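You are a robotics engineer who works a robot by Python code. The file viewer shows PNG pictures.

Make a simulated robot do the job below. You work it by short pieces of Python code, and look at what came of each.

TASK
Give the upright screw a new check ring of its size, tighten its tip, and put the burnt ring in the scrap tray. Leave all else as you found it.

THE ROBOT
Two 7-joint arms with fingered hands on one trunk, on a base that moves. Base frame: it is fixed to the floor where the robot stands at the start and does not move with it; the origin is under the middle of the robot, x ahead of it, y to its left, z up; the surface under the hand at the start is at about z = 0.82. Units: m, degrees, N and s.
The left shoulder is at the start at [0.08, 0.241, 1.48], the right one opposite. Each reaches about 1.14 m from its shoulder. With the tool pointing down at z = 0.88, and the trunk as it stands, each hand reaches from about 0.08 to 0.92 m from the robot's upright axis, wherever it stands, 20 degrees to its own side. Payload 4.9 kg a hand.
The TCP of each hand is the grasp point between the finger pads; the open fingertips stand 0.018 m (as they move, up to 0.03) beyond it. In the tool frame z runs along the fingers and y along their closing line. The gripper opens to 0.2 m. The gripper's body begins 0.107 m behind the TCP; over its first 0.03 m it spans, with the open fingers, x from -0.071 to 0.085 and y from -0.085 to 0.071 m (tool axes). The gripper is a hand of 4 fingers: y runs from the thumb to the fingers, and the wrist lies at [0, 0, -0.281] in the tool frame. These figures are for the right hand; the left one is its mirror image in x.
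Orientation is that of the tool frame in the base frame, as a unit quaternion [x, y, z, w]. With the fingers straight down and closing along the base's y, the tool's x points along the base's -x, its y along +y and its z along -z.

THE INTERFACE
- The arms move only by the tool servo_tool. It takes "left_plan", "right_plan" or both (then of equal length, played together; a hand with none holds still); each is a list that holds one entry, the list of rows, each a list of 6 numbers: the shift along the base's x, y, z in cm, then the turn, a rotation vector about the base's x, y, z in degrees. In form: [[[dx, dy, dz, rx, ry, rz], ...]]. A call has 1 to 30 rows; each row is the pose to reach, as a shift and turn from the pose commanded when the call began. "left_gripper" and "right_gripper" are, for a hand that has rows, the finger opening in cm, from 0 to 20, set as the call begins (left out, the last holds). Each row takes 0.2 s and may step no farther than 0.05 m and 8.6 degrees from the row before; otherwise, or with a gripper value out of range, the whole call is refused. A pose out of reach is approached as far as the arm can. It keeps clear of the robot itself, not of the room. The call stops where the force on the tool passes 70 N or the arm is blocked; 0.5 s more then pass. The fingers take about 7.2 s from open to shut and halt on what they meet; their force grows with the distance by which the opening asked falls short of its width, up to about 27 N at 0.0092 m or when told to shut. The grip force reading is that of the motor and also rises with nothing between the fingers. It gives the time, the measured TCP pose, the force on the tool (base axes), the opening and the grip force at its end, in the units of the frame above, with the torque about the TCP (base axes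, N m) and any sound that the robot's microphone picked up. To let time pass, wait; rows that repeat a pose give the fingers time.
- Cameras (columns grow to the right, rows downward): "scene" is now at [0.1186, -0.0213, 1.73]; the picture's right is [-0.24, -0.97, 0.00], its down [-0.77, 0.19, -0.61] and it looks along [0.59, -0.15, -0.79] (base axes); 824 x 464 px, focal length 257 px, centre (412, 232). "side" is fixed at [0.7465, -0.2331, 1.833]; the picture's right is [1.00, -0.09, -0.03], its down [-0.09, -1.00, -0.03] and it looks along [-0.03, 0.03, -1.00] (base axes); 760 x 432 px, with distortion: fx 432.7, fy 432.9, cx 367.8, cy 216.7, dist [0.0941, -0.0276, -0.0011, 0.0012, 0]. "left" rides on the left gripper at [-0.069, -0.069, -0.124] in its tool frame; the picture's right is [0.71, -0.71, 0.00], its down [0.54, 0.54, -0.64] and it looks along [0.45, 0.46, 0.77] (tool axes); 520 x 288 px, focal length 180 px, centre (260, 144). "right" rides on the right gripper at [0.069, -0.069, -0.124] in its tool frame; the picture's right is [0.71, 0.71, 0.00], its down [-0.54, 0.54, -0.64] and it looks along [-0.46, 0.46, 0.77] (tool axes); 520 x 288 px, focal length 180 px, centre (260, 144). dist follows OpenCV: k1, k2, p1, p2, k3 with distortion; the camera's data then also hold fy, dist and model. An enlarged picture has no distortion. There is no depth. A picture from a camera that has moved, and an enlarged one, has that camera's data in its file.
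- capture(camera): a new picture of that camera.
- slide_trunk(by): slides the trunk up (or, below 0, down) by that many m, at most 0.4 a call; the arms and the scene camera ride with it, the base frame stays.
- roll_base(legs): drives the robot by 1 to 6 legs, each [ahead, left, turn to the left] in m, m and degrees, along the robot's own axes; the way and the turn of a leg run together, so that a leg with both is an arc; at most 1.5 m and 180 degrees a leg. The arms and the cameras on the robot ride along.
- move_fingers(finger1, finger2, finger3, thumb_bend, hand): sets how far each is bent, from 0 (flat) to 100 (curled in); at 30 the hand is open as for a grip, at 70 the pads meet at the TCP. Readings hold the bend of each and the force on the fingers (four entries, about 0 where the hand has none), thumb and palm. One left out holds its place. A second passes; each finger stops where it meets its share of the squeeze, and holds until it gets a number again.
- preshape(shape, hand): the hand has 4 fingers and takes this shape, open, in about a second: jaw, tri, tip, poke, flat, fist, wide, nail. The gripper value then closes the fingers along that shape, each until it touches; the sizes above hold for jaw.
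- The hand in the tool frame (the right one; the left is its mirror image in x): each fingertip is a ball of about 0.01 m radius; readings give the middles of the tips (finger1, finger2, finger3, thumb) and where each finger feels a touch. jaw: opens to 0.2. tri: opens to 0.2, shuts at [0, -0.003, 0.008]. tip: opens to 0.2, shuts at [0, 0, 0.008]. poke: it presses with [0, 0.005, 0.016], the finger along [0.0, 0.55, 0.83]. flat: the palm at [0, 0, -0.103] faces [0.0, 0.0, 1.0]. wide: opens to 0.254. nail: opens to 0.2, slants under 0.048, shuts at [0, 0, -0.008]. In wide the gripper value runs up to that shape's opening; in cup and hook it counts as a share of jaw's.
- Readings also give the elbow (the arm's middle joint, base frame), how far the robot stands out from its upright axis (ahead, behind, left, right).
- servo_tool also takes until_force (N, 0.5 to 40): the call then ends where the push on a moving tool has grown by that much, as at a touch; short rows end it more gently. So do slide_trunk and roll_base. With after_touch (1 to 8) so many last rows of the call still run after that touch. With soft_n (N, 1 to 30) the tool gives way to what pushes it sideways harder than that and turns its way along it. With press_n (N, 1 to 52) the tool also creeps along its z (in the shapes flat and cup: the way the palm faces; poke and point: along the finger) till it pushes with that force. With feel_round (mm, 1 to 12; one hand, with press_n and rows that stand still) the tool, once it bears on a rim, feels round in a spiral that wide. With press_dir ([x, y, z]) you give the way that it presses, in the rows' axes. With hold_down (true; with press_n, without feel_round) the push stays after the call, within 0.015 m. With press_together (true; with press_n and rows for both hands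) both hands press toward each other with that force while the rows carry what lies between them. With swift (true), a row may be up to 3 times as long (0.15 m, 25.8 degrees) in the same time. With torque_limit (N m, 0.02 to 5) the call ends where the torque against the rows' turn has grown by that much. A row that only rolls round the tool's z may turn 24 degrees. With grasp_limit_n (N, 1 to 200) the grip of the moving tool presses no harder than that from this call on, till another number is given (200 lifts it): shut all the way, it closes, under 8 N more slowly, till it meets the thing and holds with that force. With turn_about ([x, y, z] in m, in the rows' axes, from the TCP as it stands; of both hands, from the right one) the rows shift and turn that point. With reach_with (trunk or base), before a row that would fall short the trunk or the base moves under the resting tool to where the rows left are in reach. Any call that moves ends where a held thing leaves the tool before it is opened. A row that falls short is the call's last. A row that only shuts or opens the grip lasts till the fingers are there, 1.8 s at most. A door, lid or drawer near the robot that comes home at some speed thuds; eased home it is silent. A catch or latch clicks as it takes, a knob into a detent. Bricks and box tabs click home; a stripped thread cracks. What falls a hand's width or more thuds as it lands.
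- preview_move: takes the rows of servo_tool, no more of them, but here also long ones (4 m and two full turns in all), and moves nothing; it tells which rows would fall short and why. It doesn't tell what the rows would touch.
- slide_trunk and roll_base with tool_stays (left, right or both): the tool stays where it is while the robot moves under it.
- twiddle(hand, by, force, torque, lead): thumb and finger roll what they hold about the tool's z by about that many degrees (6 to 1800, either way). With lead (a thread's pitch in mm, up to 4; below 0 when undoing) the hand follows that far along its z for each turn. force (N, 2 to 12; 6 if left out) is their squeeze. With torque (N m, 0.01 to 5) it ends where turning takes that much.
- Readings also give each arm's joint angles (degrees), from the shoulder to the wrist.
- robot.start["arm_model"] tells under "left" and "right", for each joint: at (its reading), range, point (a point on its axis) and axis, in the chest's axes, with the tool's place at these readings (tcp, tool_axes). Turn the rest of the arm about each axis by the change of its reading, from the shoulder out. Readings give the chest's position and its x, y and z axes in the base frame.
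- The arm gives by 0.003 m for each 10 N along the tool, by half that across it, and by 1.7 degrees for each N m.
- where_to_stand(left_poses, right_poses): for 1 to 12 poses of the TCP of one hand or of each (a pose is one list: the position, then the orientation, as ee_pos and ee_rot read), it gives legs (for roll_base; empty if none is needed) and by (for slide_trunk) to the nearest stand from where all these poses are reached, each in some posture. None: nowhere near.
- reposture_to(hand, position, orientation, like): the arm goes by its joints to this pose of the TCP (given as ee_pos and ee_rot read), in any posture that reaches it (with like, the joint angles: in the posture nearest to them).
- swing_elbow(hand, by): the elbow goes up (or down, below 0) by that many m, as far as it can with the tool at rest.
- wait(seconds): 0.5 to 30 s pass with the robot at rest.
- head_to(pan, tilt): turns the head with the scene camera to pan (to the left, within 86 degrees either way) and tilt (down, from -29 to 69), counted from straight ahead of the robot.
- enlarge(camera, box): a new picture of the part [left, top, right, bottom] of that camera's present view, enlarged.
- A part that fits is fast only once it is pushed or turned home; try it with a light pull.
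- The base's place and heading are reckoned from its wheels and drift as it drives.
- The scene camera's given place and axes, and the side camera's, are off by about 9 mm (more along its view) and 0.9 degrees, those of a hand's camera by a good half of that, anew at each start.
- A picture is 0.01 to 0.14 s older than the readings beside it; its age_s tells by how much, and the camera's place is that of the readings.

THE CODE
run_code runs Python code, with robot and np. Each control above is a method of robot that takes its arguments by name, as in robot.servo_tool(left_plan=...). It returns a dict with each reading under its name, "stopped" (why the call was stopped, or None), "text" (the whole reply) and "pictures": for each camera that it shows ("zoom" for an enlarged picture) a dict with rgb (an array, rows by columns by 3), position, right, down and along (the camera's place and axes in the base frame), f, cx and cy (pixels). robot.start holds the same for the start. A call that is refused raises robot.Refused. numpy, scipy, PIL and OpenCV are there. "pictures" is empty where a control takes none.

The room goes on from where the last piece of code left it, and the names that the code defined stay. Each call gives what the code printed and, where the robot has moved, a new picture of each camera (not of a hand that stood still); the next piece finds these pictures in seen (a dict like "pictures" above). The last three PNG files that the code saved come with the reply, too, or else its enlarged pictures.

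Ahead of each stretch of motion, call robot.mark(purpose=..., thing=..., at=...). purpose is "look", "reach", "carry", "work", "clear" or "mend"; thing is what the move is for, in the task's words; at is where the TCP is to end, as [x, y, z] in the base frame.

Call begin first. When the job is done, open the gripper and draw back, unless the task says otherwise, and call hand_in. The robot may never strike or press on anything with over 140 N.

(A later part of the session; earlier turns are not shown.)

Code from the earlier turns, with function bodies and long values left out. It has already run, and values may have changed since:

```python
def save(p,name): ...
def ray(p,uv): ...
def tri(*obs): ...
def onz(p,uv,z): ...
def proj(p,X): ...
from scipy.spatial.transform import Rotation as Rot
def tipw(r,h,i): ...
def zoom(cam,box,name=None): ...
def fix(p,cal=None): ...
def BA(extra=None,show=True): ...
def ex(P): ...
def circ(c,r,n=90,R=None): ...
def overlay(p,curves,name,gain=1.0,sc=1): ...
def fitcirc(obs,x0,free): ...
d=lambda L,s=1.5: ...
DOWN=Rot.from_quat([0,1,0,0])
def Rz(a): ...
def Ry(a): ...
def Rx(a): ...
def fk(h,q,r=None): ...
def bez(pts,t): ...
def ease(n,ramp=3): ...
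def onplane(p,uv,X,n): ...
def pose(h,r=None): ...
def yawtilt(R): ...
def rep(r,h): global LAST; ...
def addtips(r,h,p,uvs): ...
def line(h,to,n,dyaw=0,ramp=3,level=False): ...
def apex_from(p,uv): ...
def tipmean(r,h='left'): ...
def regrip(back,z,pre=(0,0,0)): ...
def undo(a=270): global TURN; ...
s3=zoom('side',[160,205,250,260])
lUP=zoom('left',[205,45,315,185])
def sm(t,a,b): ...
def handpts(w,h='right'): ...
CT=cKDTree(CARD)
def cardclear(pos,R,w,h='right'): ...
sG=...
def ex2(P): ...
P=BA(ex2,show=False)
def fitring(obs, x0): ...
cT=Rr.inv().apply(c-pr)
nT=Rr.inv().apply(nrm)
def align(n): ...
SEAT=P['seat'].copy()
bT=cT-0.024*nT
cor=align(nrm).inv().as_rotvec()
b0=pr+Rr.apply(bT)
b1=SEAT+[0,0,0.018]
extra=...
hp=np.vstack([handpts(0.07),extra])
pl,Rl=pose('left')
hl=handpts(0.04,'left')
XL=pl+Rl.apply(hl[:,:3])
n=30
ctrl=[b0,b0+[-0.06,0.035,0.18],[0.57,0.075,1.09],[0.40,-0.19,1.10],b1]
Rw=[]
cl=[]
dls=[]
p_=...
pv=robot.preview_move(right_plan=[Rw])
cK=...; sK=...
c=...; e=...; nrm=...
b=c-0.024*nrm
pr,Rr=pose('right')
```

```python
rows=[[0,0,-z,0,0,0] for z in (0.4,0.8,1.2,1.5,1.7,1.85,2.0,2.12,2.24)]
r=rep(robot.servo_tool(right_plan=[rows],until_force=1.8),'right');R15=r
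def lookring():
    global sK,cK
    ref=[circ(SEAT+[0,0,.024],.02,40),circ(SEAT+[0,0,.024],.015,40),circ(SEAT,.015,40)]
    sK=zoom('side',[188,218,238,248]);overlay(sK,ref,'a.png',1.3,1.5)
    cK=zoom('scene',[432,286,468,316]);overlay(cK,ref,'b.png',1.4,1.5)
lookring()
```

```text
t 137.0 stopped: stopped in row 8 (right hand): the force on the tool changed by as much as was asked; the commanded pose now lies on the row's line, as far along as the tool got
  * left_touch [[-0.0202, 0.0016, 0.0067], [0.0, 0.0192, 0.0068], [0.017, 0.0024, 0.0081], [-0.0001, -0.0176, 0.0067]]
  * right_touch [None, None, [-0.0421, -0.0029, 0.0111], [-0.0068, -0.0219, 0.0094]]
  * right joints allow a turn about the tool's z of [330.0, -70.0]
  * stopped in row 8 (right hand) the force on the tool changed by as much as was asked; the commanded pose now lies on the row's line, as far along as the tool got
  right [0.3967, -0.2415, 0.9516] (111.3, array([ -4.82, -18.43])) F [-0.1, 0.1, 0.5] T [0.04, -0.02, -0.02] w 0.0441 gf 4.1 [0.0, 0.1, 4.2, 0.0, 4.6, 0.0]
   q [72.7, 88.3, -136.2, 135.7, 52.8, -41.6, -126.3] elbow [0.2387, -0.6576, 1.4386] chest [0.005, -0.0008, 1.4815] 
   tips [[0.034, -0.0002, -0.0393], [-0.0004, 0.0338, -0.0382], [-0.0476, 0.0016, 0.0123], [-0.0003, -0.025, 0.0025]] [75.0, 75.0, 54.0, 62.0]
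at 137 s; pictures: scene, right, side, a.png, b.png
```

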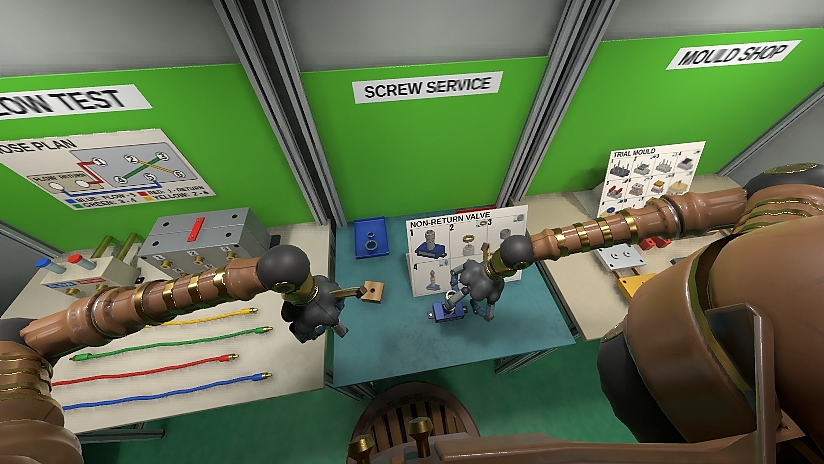

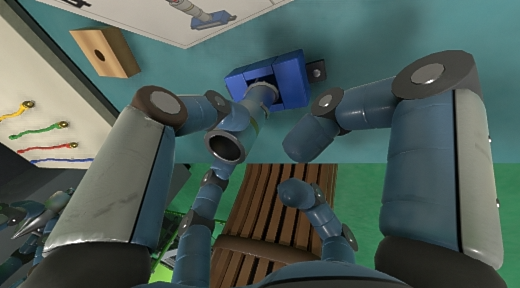

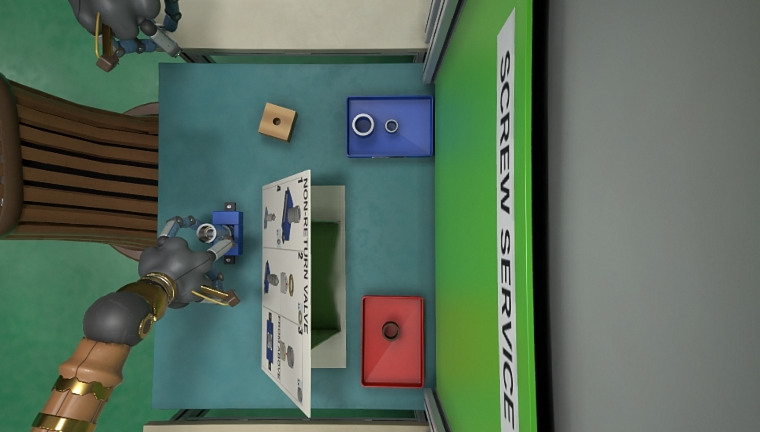

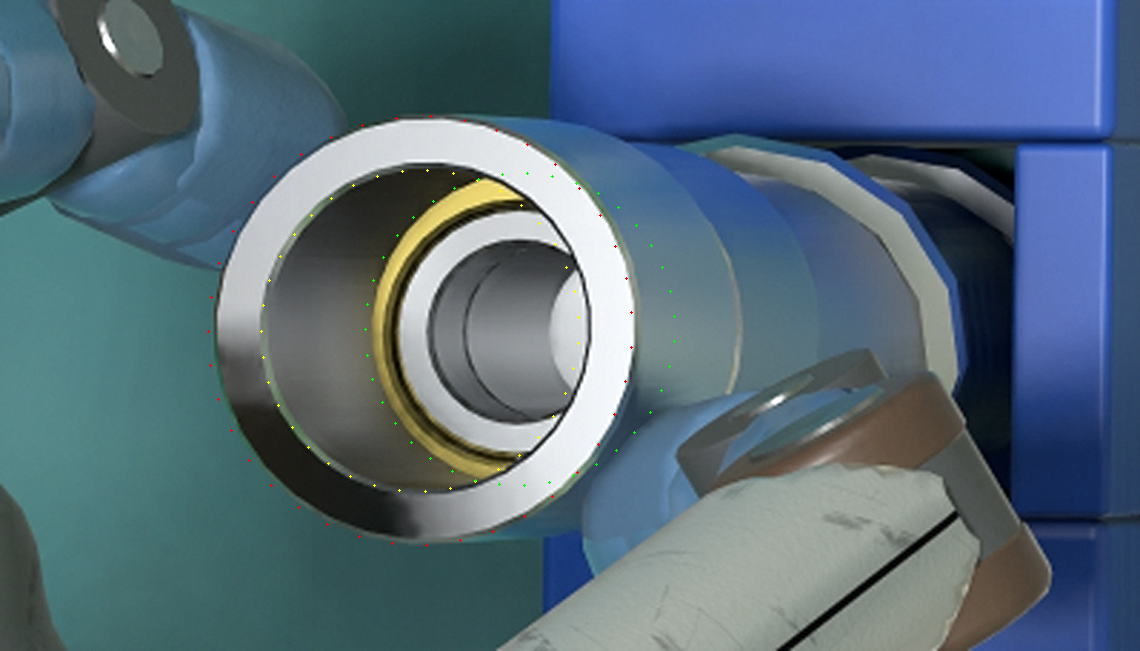

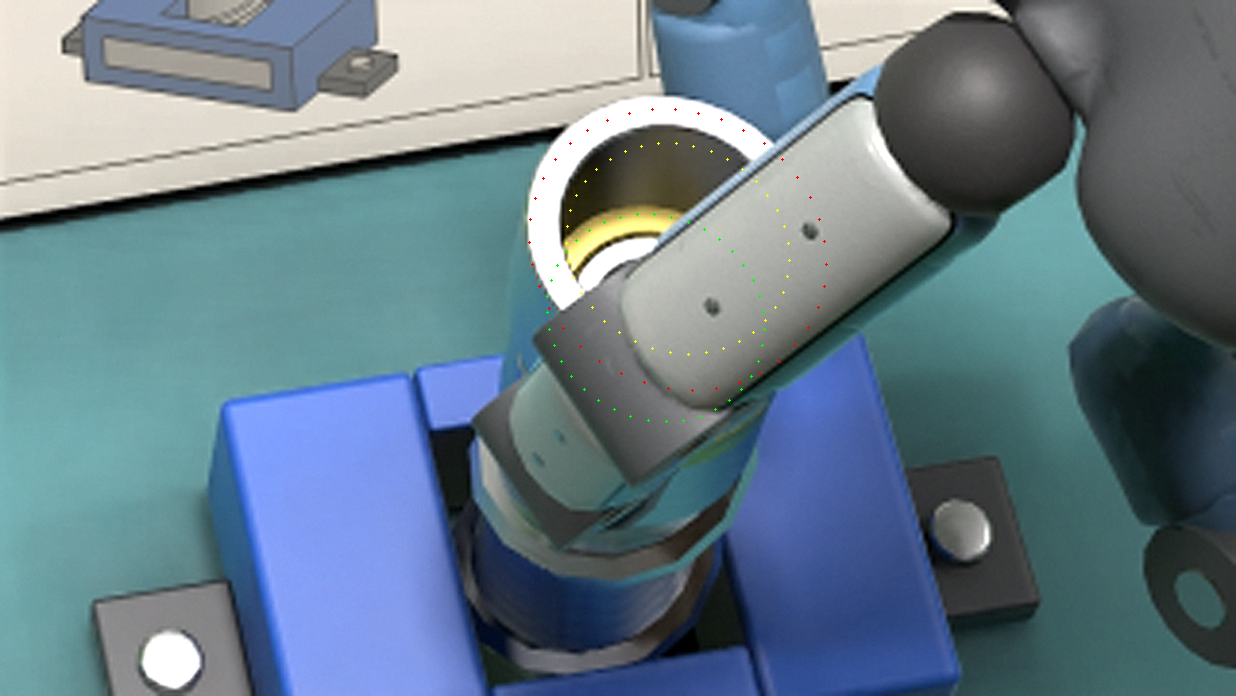

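```python
robot.mark(purpose='clear',thing='new check ring',at=[0.40,-0.47,1.05])
r=rep(robot.move_fingers(hand='right',finger3=48,thumb_bend=52),'right');R16=r
lookring()
```

```text
t 138.3 stopped: None
  * left_mean force [0.04, 0.14, -3.62]
  * left_touch [[-0.0206, 0.0026, 0.0073], [0.0003, 0.0194, 0.0069], [0.0179, 0.0021, 0.0082], [-0.0002, -0.0173, 0.0069]]
  * right_mean force [-0.25, 0.13, -0.14]
  right [0.3966, -0.2413, 0.9517] (111.3, array([ -4.63, -18.56])) F [0.1, 0.9, 0.3] T [0.03, -0.02, -0.03] w 0.0529 gf 0.0 [0.0, 0.0, 0.1, 0.0, 0.0, 0.0]
   q [72.6, 88.3, -136.2, 135.7, 52.8, -41.6, -126.3] elbow [0.2387, -0.6576, 1.4386] chest [0.005, -0.0008, 1.4815] 
   tips [[0.034, -0.0002, -0.0393], [-0.0004, 0.0338, -0.0382], [-0.0581, 0.0006, 0.0081], [-0.0004, -0.0418, 0.0028]] [75.0, 75.0, 51.0, 54.0]
at 138 s; pictures: scene, right, side, a.png, b.png
```

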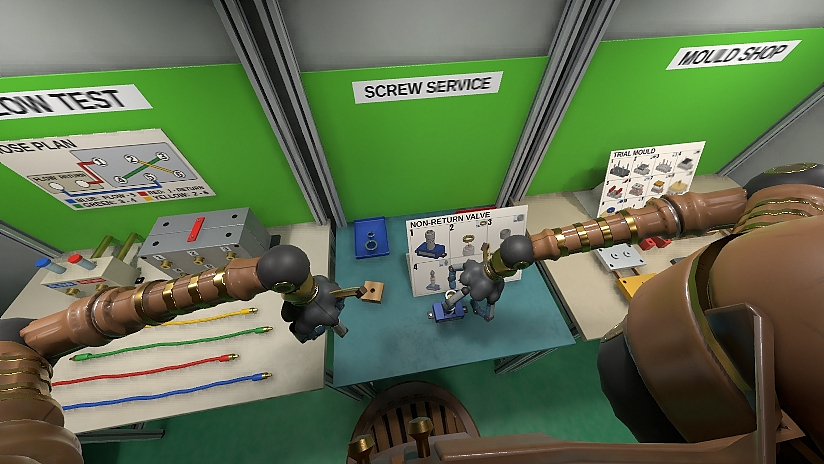

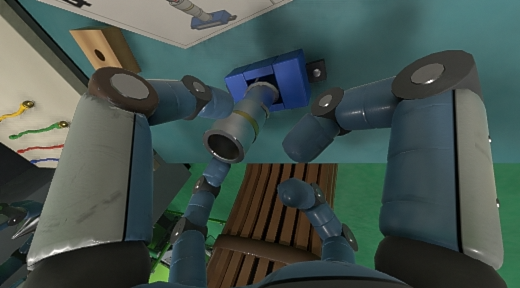

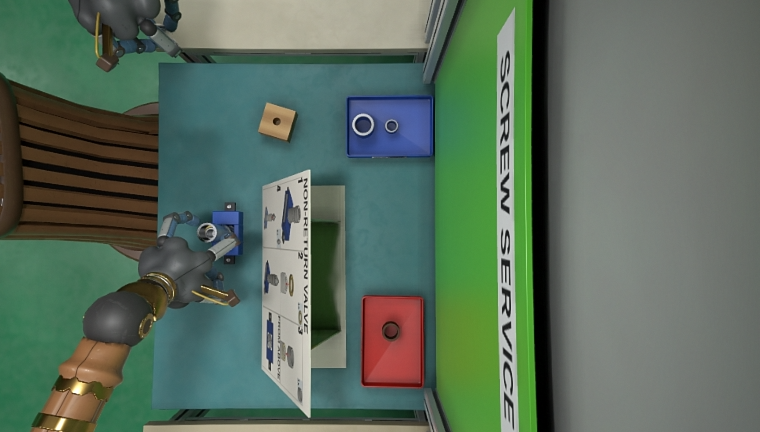

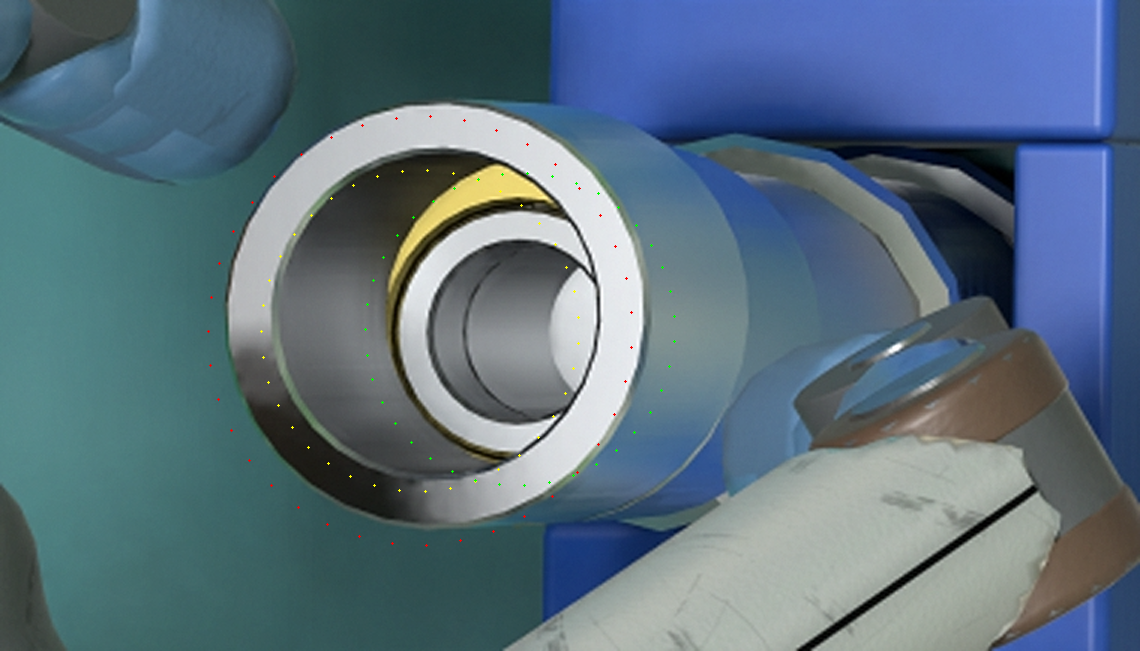

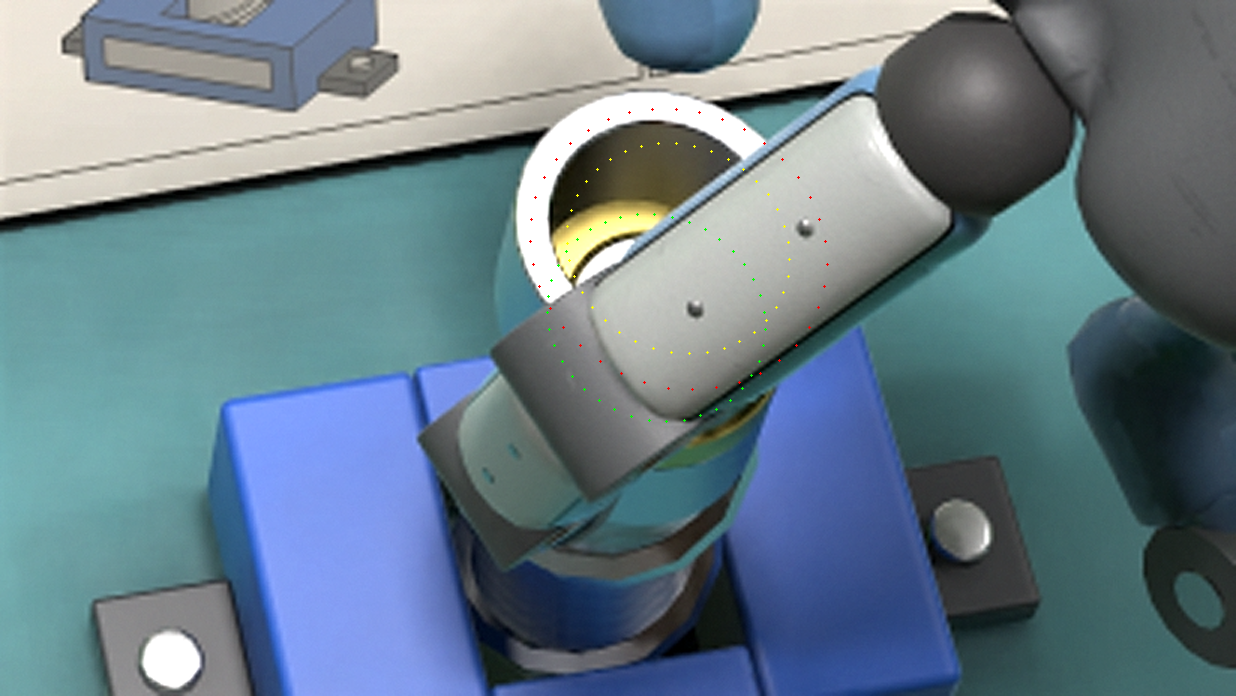

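```python
RC=fitcirc([(sK,d([(226,314),(438,101),(651,314),(438,527)]))],[*SEAT[:2],SEAT[2]+.024,.02],[0,1,3]);print(RC,(RC[0][:2]-onz(fix(sG),(520/1.5,331/1.5),SEAT[2])[:2])*1000)
RINGC=RC[0][:3]
print('shank',fitcirc([(s3,d([(515,275),(535,302),(542,335),(537,363),(525,386)]))],[.399,-.213,1.008,.013],[0,1,3]))
print('shank',fitcirc([(lUP,d([(470,250),(490,226),(520,218),(550,225),(568,242)],2))],[.399,-.213,1.008,.013],[0,1,3]))
pc=robot.capture(camera='right')['pictures']['right'];pc['cam']='right';q=fix(pc)
pr,Rr=pose('right')
for g in ([0.40,-0.47,1.0],[0.36,-0.47,1.0],[0.43,-0.47,1.0],[0.42,-0.47,1.06],[0.40,-0.47,1.10],[0.44,-0.47,1.10],[0.33,-0.46,1.0],[0.30,-0.45,0.98]):
    g=np.array(g);print(g,proj(q,RINGC+[0,0,.01]-(g-pr)),round((CT.query(g+Rr.apply(hp[:,:3]))[0]-hp[:,3]).min(),3))
```

```text
(array([ 0.4004, -0.2122,  0.9628,  0.02  ]), np.float64(0.09725621622008393)) [1.8427 1.5812]
shank (array([ 0.3977, -0.2136,  1.008 ,  0.0133]), np.float64(0.04010938423510205))
shank (array([ 0.3976, -0.2098,  1.008 ,  0.0136]), np.float64(0.0835929497504384))
[ 0.4  -0.47  1.  ] [131.8367 149.0478] 0.089
[ 0.36 -0.47  1.  ] [111.3882 130.1323] 0.124
[ 0.43 -0.47  1.  ] [145.3844 161.5799] 0.064
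[ 0.42 -0.47  1.06] [164.8572 135.6767] 0.102
[ 0.4  -0.47  1.1 ] [171.4483 115.8575] 0.14
[ 0.44 -0.47  1.1 ] [183.9476 131.1911] 0.105
[ 0.33 -0.46  1.  ] [ 96.5437 112.5496] 0.15
[ 0.3  -0.45  0.98] [62.7576 99.3017] 0.167
at 138 s; pictures: none, as the robot has not moved
```

```python
pl,Rl=pose('left')
axl=[pl+Rl.apply([-0.001,0.0005,z]) for z in np.arange(0.015,0.0851,0.005)]
cs=[axl,circ(pl+Rl.apply([-0.001,0.0005,0.045]),.0133,24)]
t1=zoom('right',[0,190,90,260]);overlay(t1,cs,'a.png',2.2,2)
t2=zoom('scene',[315,310,360,345]);overlay(t2,cs,'b.png',1.8,1.3)
t3=zoom('side',[135,25,195,68]);overlay(t3,cs,'c.png',1.5,1.3)
```

```text
at 138 s; pictures: a.png, b.png, c.png
```

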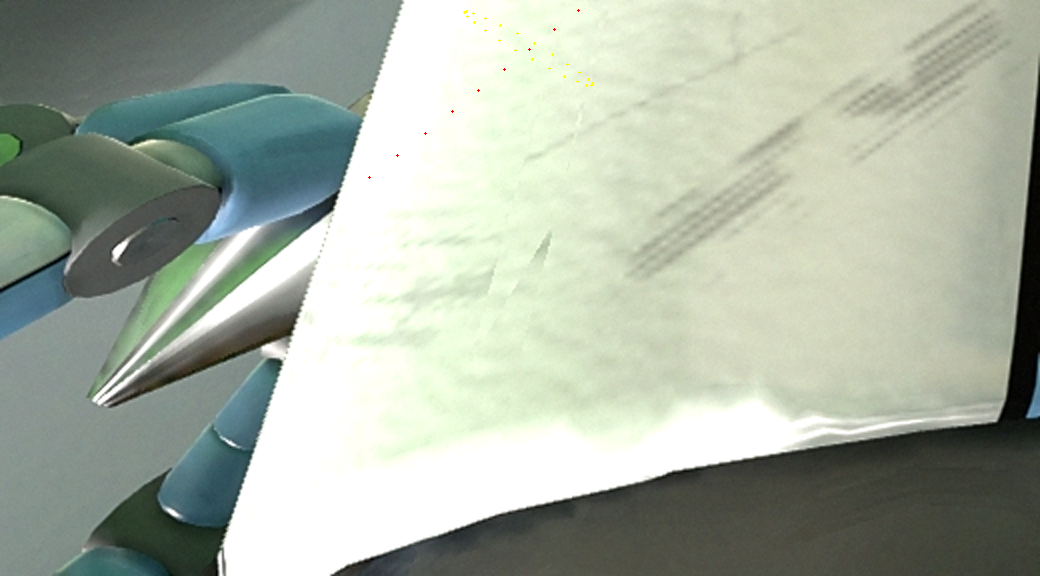

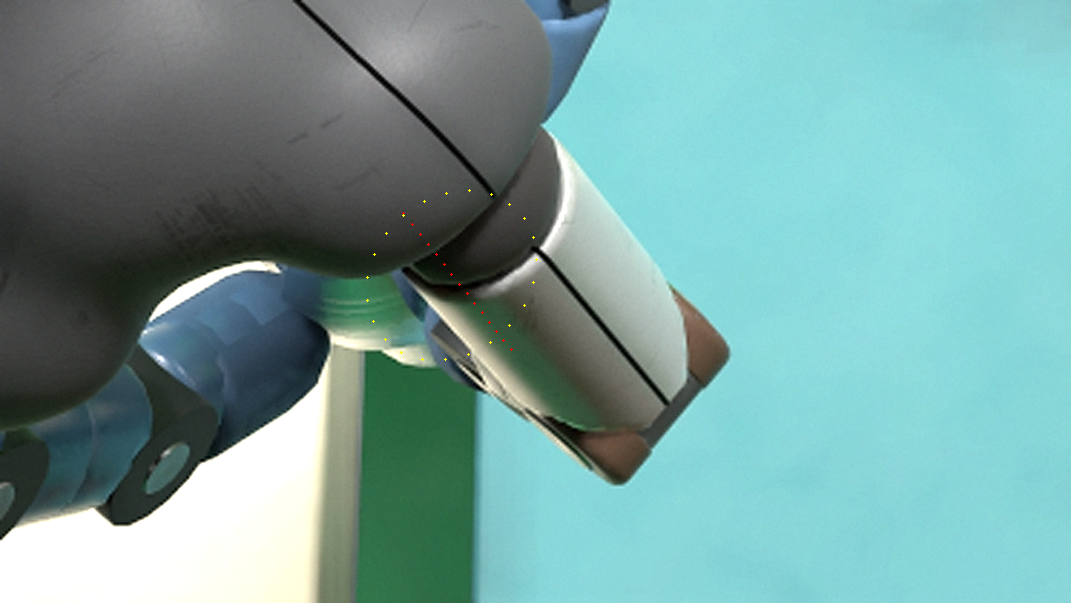

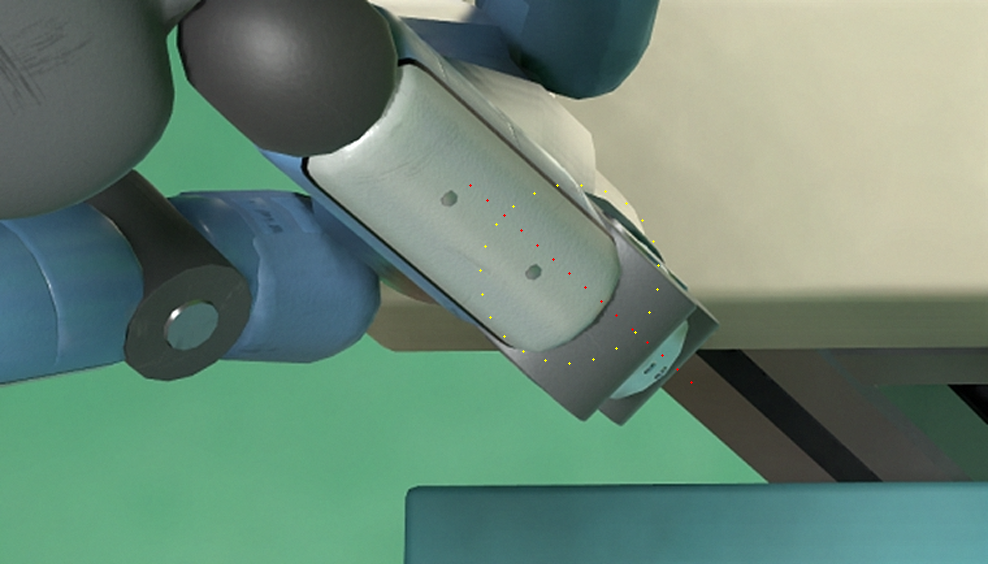

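```python
pl,Rl=pose('left');pr,Rr=pose('right')
gl=np.array([0.4011,-0.2108,1.042]);gr=np.array([0.42,-0.52,1.11])
hj=handpts(0.2);print('open jaw to card',(CT.query(gr+Rr.apply(hj[:,:3]))[0]-hj[:,3]).min())
n=26;L=[];Rw=[];dm=[]
for i in range(1,n+1):
    lp=pl+(gl-pl)*sm(i,6,25);lp[2]=pl[2]+(gl[2]-pl[2])*sm(i,21,26)
    rp=pr+(gr-pr)*sm(i,3,20);rp[2]=pr[2]+(gr[2]-pr[2])*sm(i,0,13)
    L.append([*map(float,(lp-pl)*100),0,0,0]);Rw.append([*map(float,(rp-pr)*100),0,0,0]);dm.append(np.linalg.norm((lp-rp)[:2]))
print(min(dm),np.array(Rw)[:6,:3])
pv=robot.preview_move(left_plan=[L],right_plan=[Rw]);print(pv['text'])
if 'every row is in reach' in pv['text']:
    robot.mark(purpose='carry',thing='tip of the screw',at=[0.3995,-0.2128,0.991])
    r=rep(robot.servo_tool(left_plan=[L],right_plan=[Rw]),'both');R17=r
def lookin():
    global sL,lL,rL
    pl,Rl=pose('left');zb=pl[2]-0.045
    cs=[circ([*RINGC[:2],zb],.0133,30),circ([*SEAT[:2],zb],.0133,30),circ(RINGC,.015,30)]
    sL=zoom('side',[180,215,236,251]);overlay(sL,cs,'a.png',1.6,1.5)
    lL=zoom('left',[230,65,290,120]);overlay(lL,cs,'b.png',2.0,2)
    pc=robot.capture(camera='right')['pictures']['right'];pc['cam']='right';u=proj(fix(pc),RINGC+[0,0,.015])
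    rL=zoom('right',[u[0]-40,u[1]-24,u[0]+40,u[1]+24]);overlay(rL,[],'c.png',1.8,2)
lookin()
```

```text
open jaw to card 0.08034907739574877
0.3097770972812548 [[ 0.      0.      0.2666]
 [ 0.      0.      1.0087]
 [ 0.      0.      2.14  ]
 [ 0.0233 -0.278   3.5738]
 [ 0.0895 -1.0665  5.2238]
 [ 0.1929 -2.2974  7.0035]]
right hand would fall short: row 14, 15, 16, 17, 18, 19, 20, 21, 22, 23, 24, 25, 26 (row 14: joint 1, 7 at its end (1 is at the shoulder); short by 0.011 m and 1.0 degrees; another posture of the arm reaches the last pose; with reach_with the robot looks for a place from which the rows are in reach)
left fingertips at the last pose, as now bent (base frame): [[0.42, -0.229, 1.036], [0.421, -0.194, 1.035], [0.388, -0.191, 1.034], [0.383, -0.226, 1.036]]
right fingertips at the last pose, as now bent (base frame): [[0.428, -0.563, 1.135], [0.385, -0.543, 1.137], [0.4, -0.466, 1.116], [0.459, -0.507, 1.114]]
at 138 s; pictures: scene, side, a.png, b.png, c.png
```

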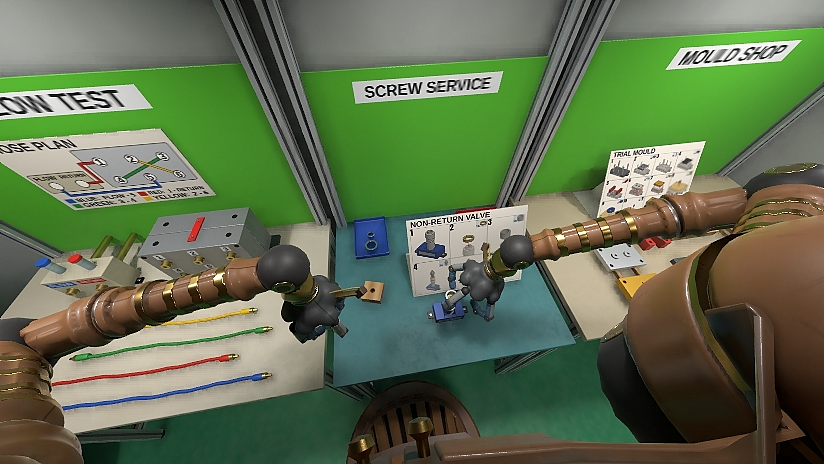

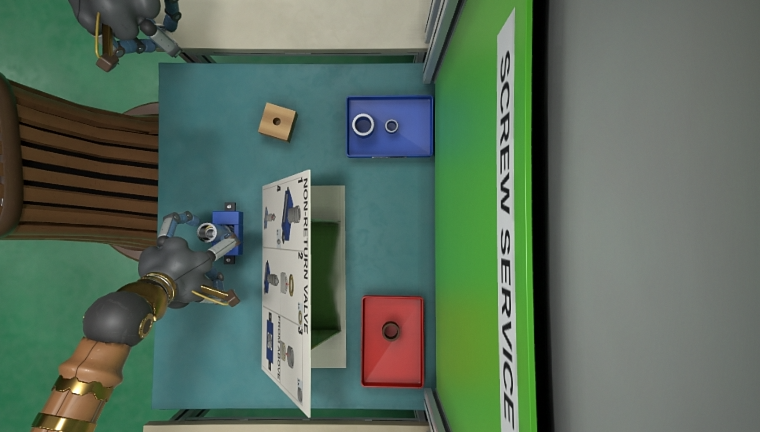

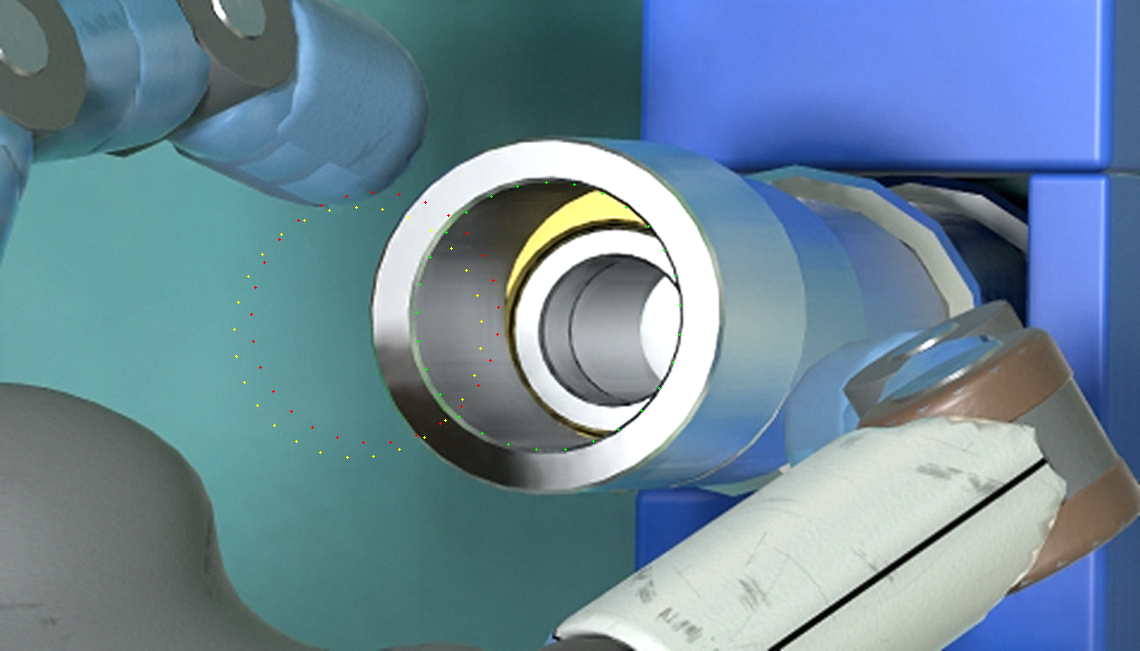

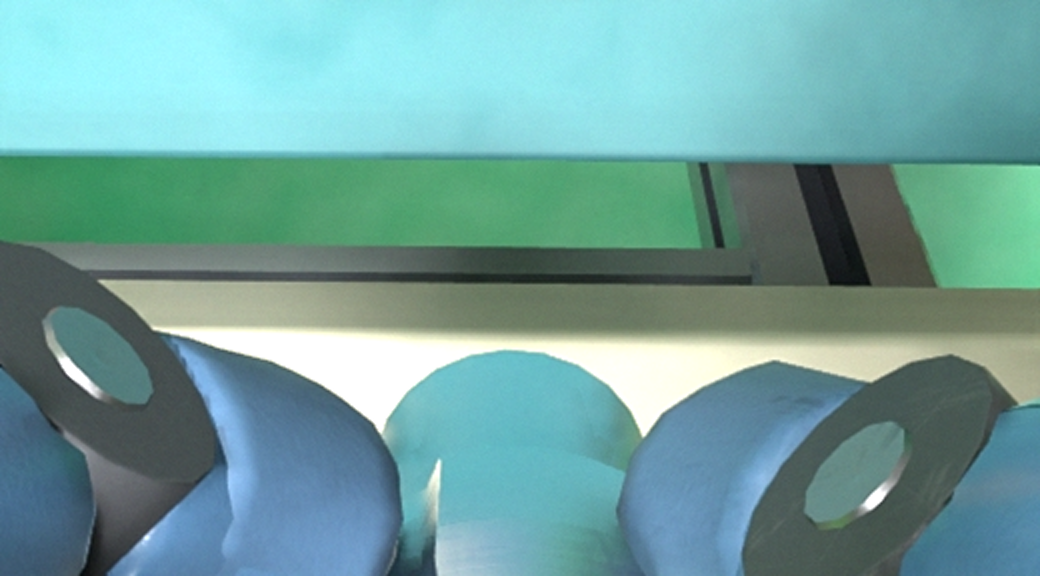

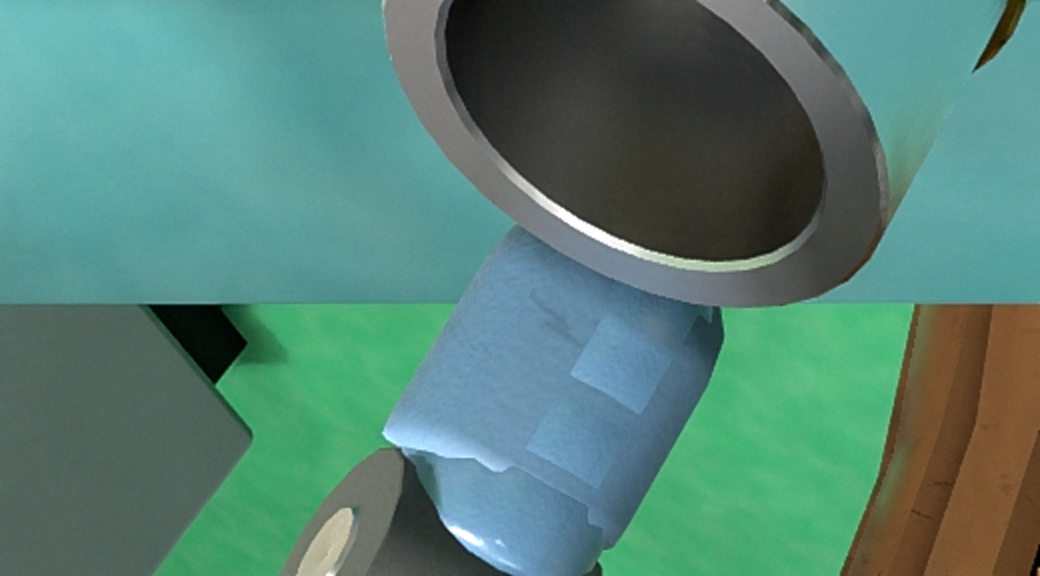

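```python
gr=np.array([0.385,-0.505,1.05]);Rg=Rz(41)*DOWN;rv=(Rg*Rr.inv()).as_rotvec(degrees=True)
print('open jaw to card',(CT.query(gr+Rg.apply(hj[:,:3]))[0]-hj[:,3]).min())
n=26;L=[];Rw=[];dm=[];cl=[]
for i in range(1,n+1):
    lp=pl+(gl-pl)*sm(i,6,25);lp[2]=pl[2]+(gl[2]-pl[2])*sm(i,21,26)
    rp=pr+(gr-pr)*sm(i,3,20);rp[2]=pr[2]+(gr[2]-pr[2])*sm(i,0,10);s=sm(i,5,21)
    L.append([*map(float,(lp-pl)*100),0,0,0]);Rw.append([*map(float,(rp-pr)*100),*map(float,rv*s)]);dm.append(np.linalg.norm((lp-rp)[:2]))
    cl.append((CT.query(rp+(Rot.from_rotvec(rv*s,degrees=True)*Rr).apply(hp[:,:3]))[0]-hp[:,3]).min())
print(min(dm),min(cl))
pv=robot.preview_move(left_plan=[L],right_plan=[Rw]);print(pv['text'])
if 'every row is in reach' in pv['text']:
    robot.mark(purpose='carry',thing='tip of the screw',at=[0.3995,-0.2128,0.991])
    r=rep(robot.servo_tool(left_plan=[L],right_plan=[Rw]),'both');R17=r
    lookin()
```

```text
open jaw to card 0.09024088588195348
0.29464020431706195 0.08335713117082905
every row is in reach
left fingertips at the last pose, as now bent (base frame): [[0.42, -0.229, 1.036], [0.421, -0.194, 1.035], [0.388, -0.191, 1.034], [0.383, -0.226, 1.036]]
right fingertips at the last pose, as now bent (base frame): [[0.359, -0.528, 1.087], [0.362, -0.48, 1.086], [0.428, -0.467, 1.04], [0.412, -0.537, 1.046]]
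t 144.7 stopped: None
  * left_touch [[-0.0198, 0.0018, 0.0073], [0.0003, 0.0193, 0.0064], [0.017, 0.0014, 0.0077], [-0.0001, -0.0174, 0.0072]]
  * left joints allow a turn about the tool's z of [320.0, -30.0]
  * right joints allow a turn about the tool's z of [270.0, -80.0]
  left [0.4026, -0.2085, 1.0442] (-49.4, array([0.15, 0.06])) F [-0.2, 0.7, -3.8] T [0.0, -0.01, -0.02] w 0.0338 gf 26.5 [21.8, 27.5, 23.7, 0.1, 20.9, 0.1]
   q [-0.1, 62.8, -88.9, 108.8, 64.1, -99.1, 146.9] elbow [0.4806, 0.1992, 1.277] chest [0.0051, -0.0046, 1.4806] 
   tips [[-0.026, 0.0023, 0.0065], [0.0007, 0.0247, 0.0068], [0.0246, 0.002, 0.0076], [-0.0003, -0.0235, 0.0067]] [64.0, 64.0, 65.0, 63.0]
  right [0.3841, -0.5045, 1.0481] (40.9, array([0.07, 0.15])) F [0.6, 0.5, 0.0] T [0.01, -0.03, 0.03] w 0.0645 gf 0.1 [0.1, 0.1, 0.0, 0.0, 0.1, 0.0]
   q [89.1, 109.4, -127.6, 132.4, 78.8, -49.7, -89.9] elbow [0.12, -0.6712, 1.6063] chest [0.0051, -0.0046, 1.4806] 
   tips [[0.034, -0.0002, -0.0393], [-0.0004, 0.0338, -0.0382], [-0.0646, -0.0001, 0.0078], [-0.0001, -0.0537, 0.0077]] [75.0, 75.0, 48.0, 52.0]
at 145 s; pictures: scene, right, left, side, a.png, b.png, c.png
```

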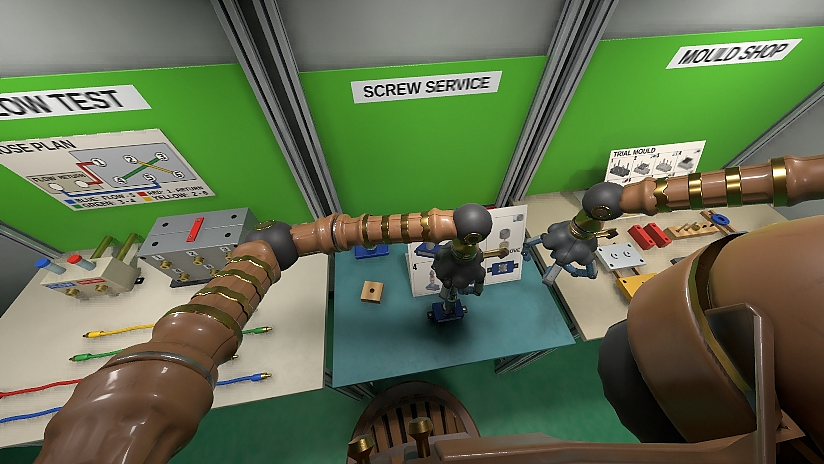

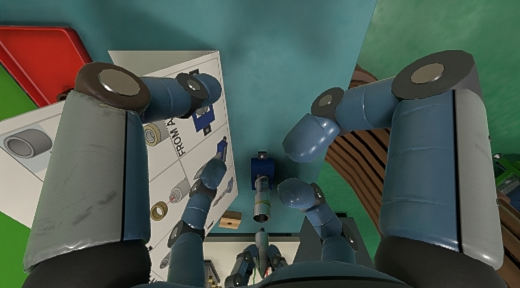

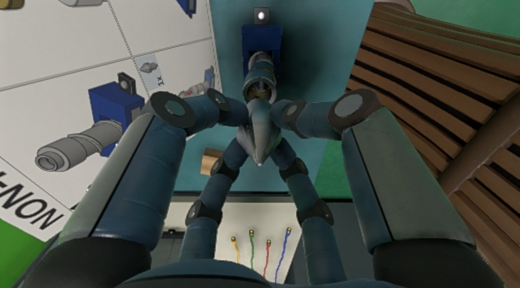

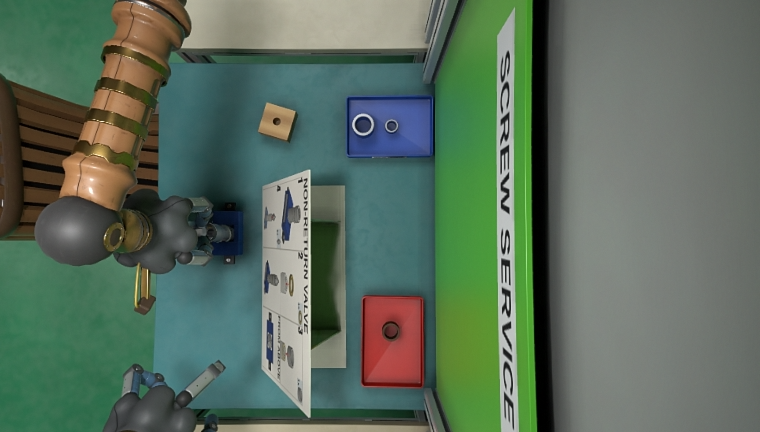

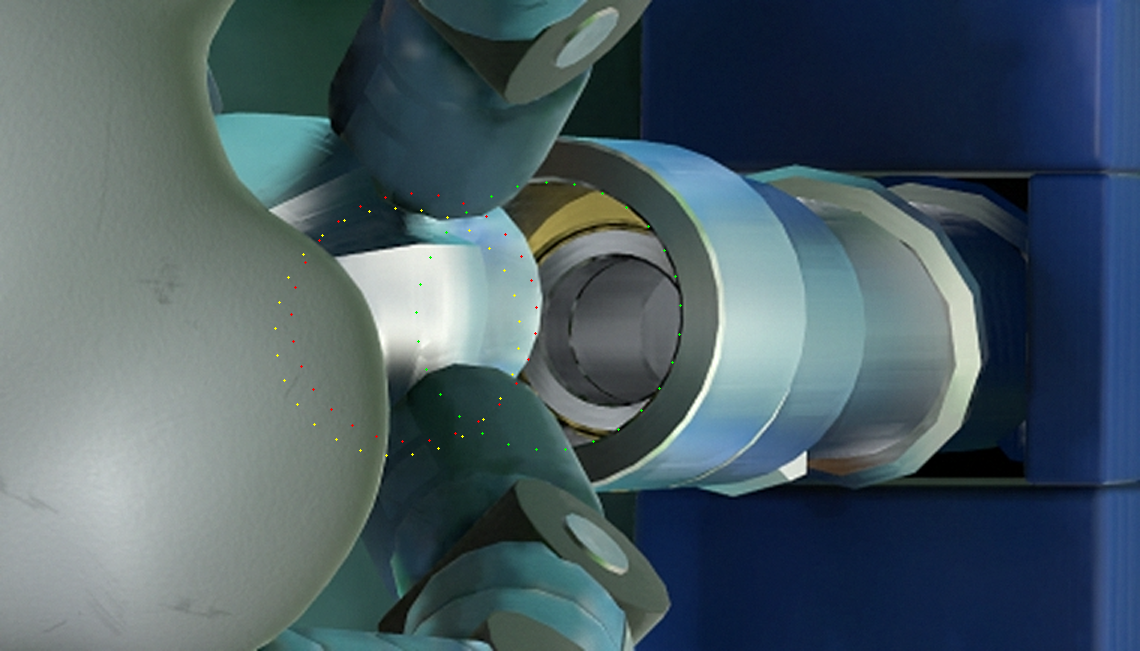

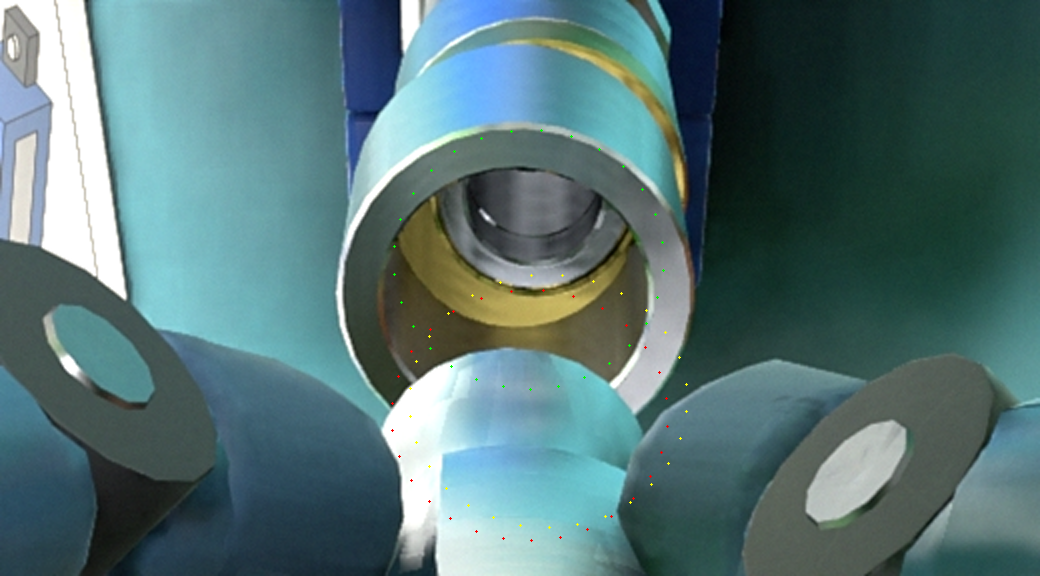

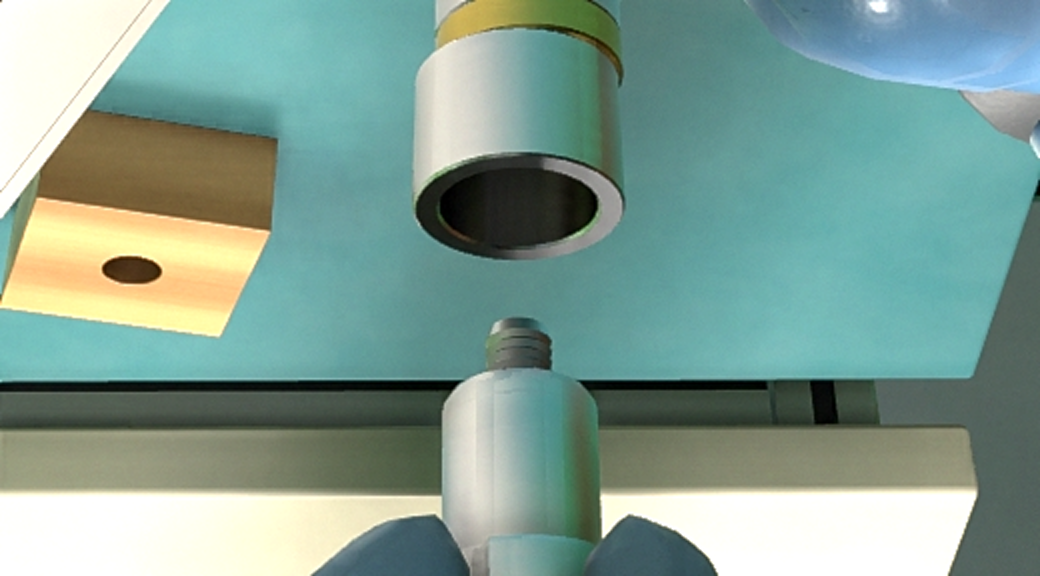

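```python
ringR=fitcirc([(rL,d([(414,206),(626,206),(520,153),(520,260)],2))],[*RINGC,.02],[0,1,3]);print('ring by right',ringR)
ringL=fitcirc([(lL,d([(336,295),(695,295),(517,123),(390,175),(642,175),(385,405)],2))],[*RINGC,.02],[0,1,3]);print('ring by left',ringL)
for zb in (0.997,0.999,1.001):
    a=fitcirc([(sL,d([(497,207),(525,243),(541,300),(535,345),(517,380)]))],[.4,-.212,zb,.0135],[0,1])[0]
    b=fitcirc([(lL,d([(383,432),(430,372),(512,348),(595,374),(640,428)],2))],[.4,-.212,zb,.0135],[0,1])[0]
    c=fitcirc([(rL,d([(442,408),(598,408),(520,368),(465,380),(575,380)],2))],[.4,-.212,zb,.0135],[0,1,3])[0]
    print(zb,'side',(a[:2]-RINGC[:2])*1000,'left',(b[:2]-ringL[0][:2])*1000,'right',(c[:2]-ringR[0][:2])*1000,c[3])
# lean in x seen by the right camera
for uv in ((519,322),(520,410),(522,535),(520,206),(528,30)):
    print(onplane(rL,(uv[0]/2,uv[1]/2),[0,-0.212,0],np.array([0,1.,0])))
lM=zoom('left',[205,45,315,185]);overlay(lM,[],'a.png',1.8,2)
```

```text
ring by right (array([ 0.4006, -0.2138,  0.9628,  0.0198]), np.float64(0.06131110308884788))
ring by left (array([ 0.4021, -0.2079,  0.9628,  0.0201]), np.float64(0.22399951011897734))
0.997 side [-0.3766  1.2625] left [0.4974 2.5482] right [0.867  2.8303] 0.013664112571827905
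0.999 side [0.4214 1.195 ] left [0.4178 1.6416] right [ 0.5877 -1.8115] 0.013499998205677176
1.001 side [1.2195 1.1276] left [0.3383 0.7352] right [ 0.3083 -6.4533] 0.013335886144447442
[ 0.4013 -0.212   0.9831]
[ 0.4013 -0.212   0.9984]
[ 0.4014 -0.212   1.0186]
[ 0.4007 -0.212   0.9614]
[ 0.3984 -0.212   0.9248]
at 145 s; pictures: a.png
```

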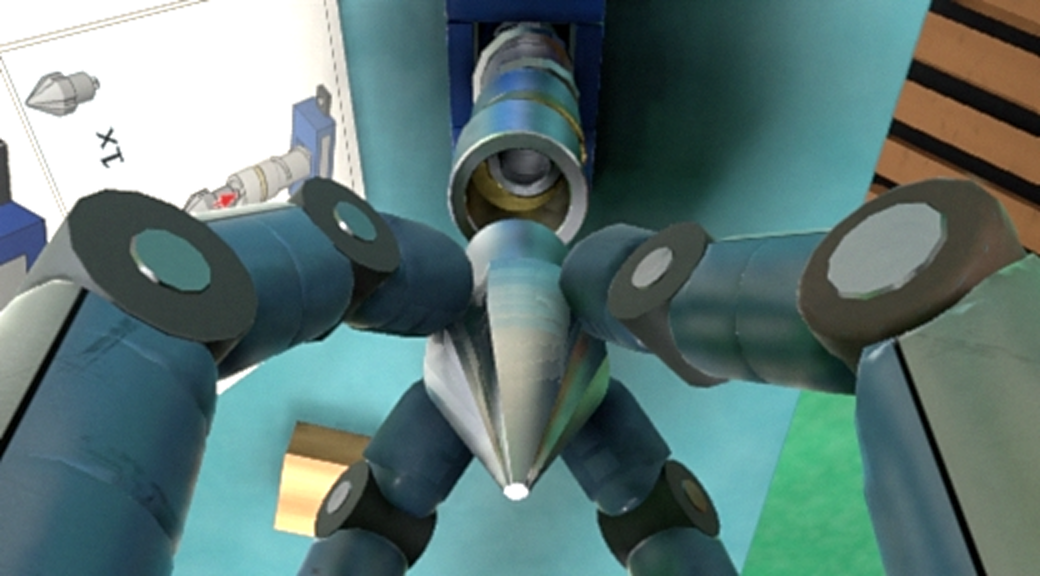

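```python
rows=[[float(-0.08*sm(i,0,4)),float(-0.15*sm(i,0,4)),float(-3.2*t),0,0,0] for i,t in enumerate(ease(6,2),1)]
r=rep(robot.servo_tool(left_plan=[rows]),'left');R18=r
lookin()
```

```text
t 146.4 stopped: None
  * left_touch [[-0.0194, 0.0015, 0.0077], [0.0002, 0.0191, 0.0076], [0.0171, 0.0018, 0.0079], [-0.0001, -0.0183, 0.007]]
  * left joints allow a turn about the tool's z of [320.0, -40.0]
  left [0.4011, -0.2113, 1.0105] (-49.4, array([0.15, 0.06])) F [-0.3, -0.8, -2.8] T [-0.03, 0.02, -0.01] w 0.0336 gf 26.5 [21.8, 27.6, 23.9, 0.0, 21.1, 0.0]
   q [0.1, 61.0, -91.3, 106.8, 61.6, -96.6, 145.8] elbow [0.4715, 0.2018, 1.2653] chest [0.0051, -0.0048, 1.4811] 
   tips [[-0.026, 0.0023, 0.0065], [0.0007, 0.0247, 0.0068], [0.0246, 0.002, 0.0076], [-0.0003, -0.0235, 0.0067]] [64.0, 64.0, 65.0, 63.0]
at 146 s; pictures: scene, left, side, a.png, b.png, c.png
```

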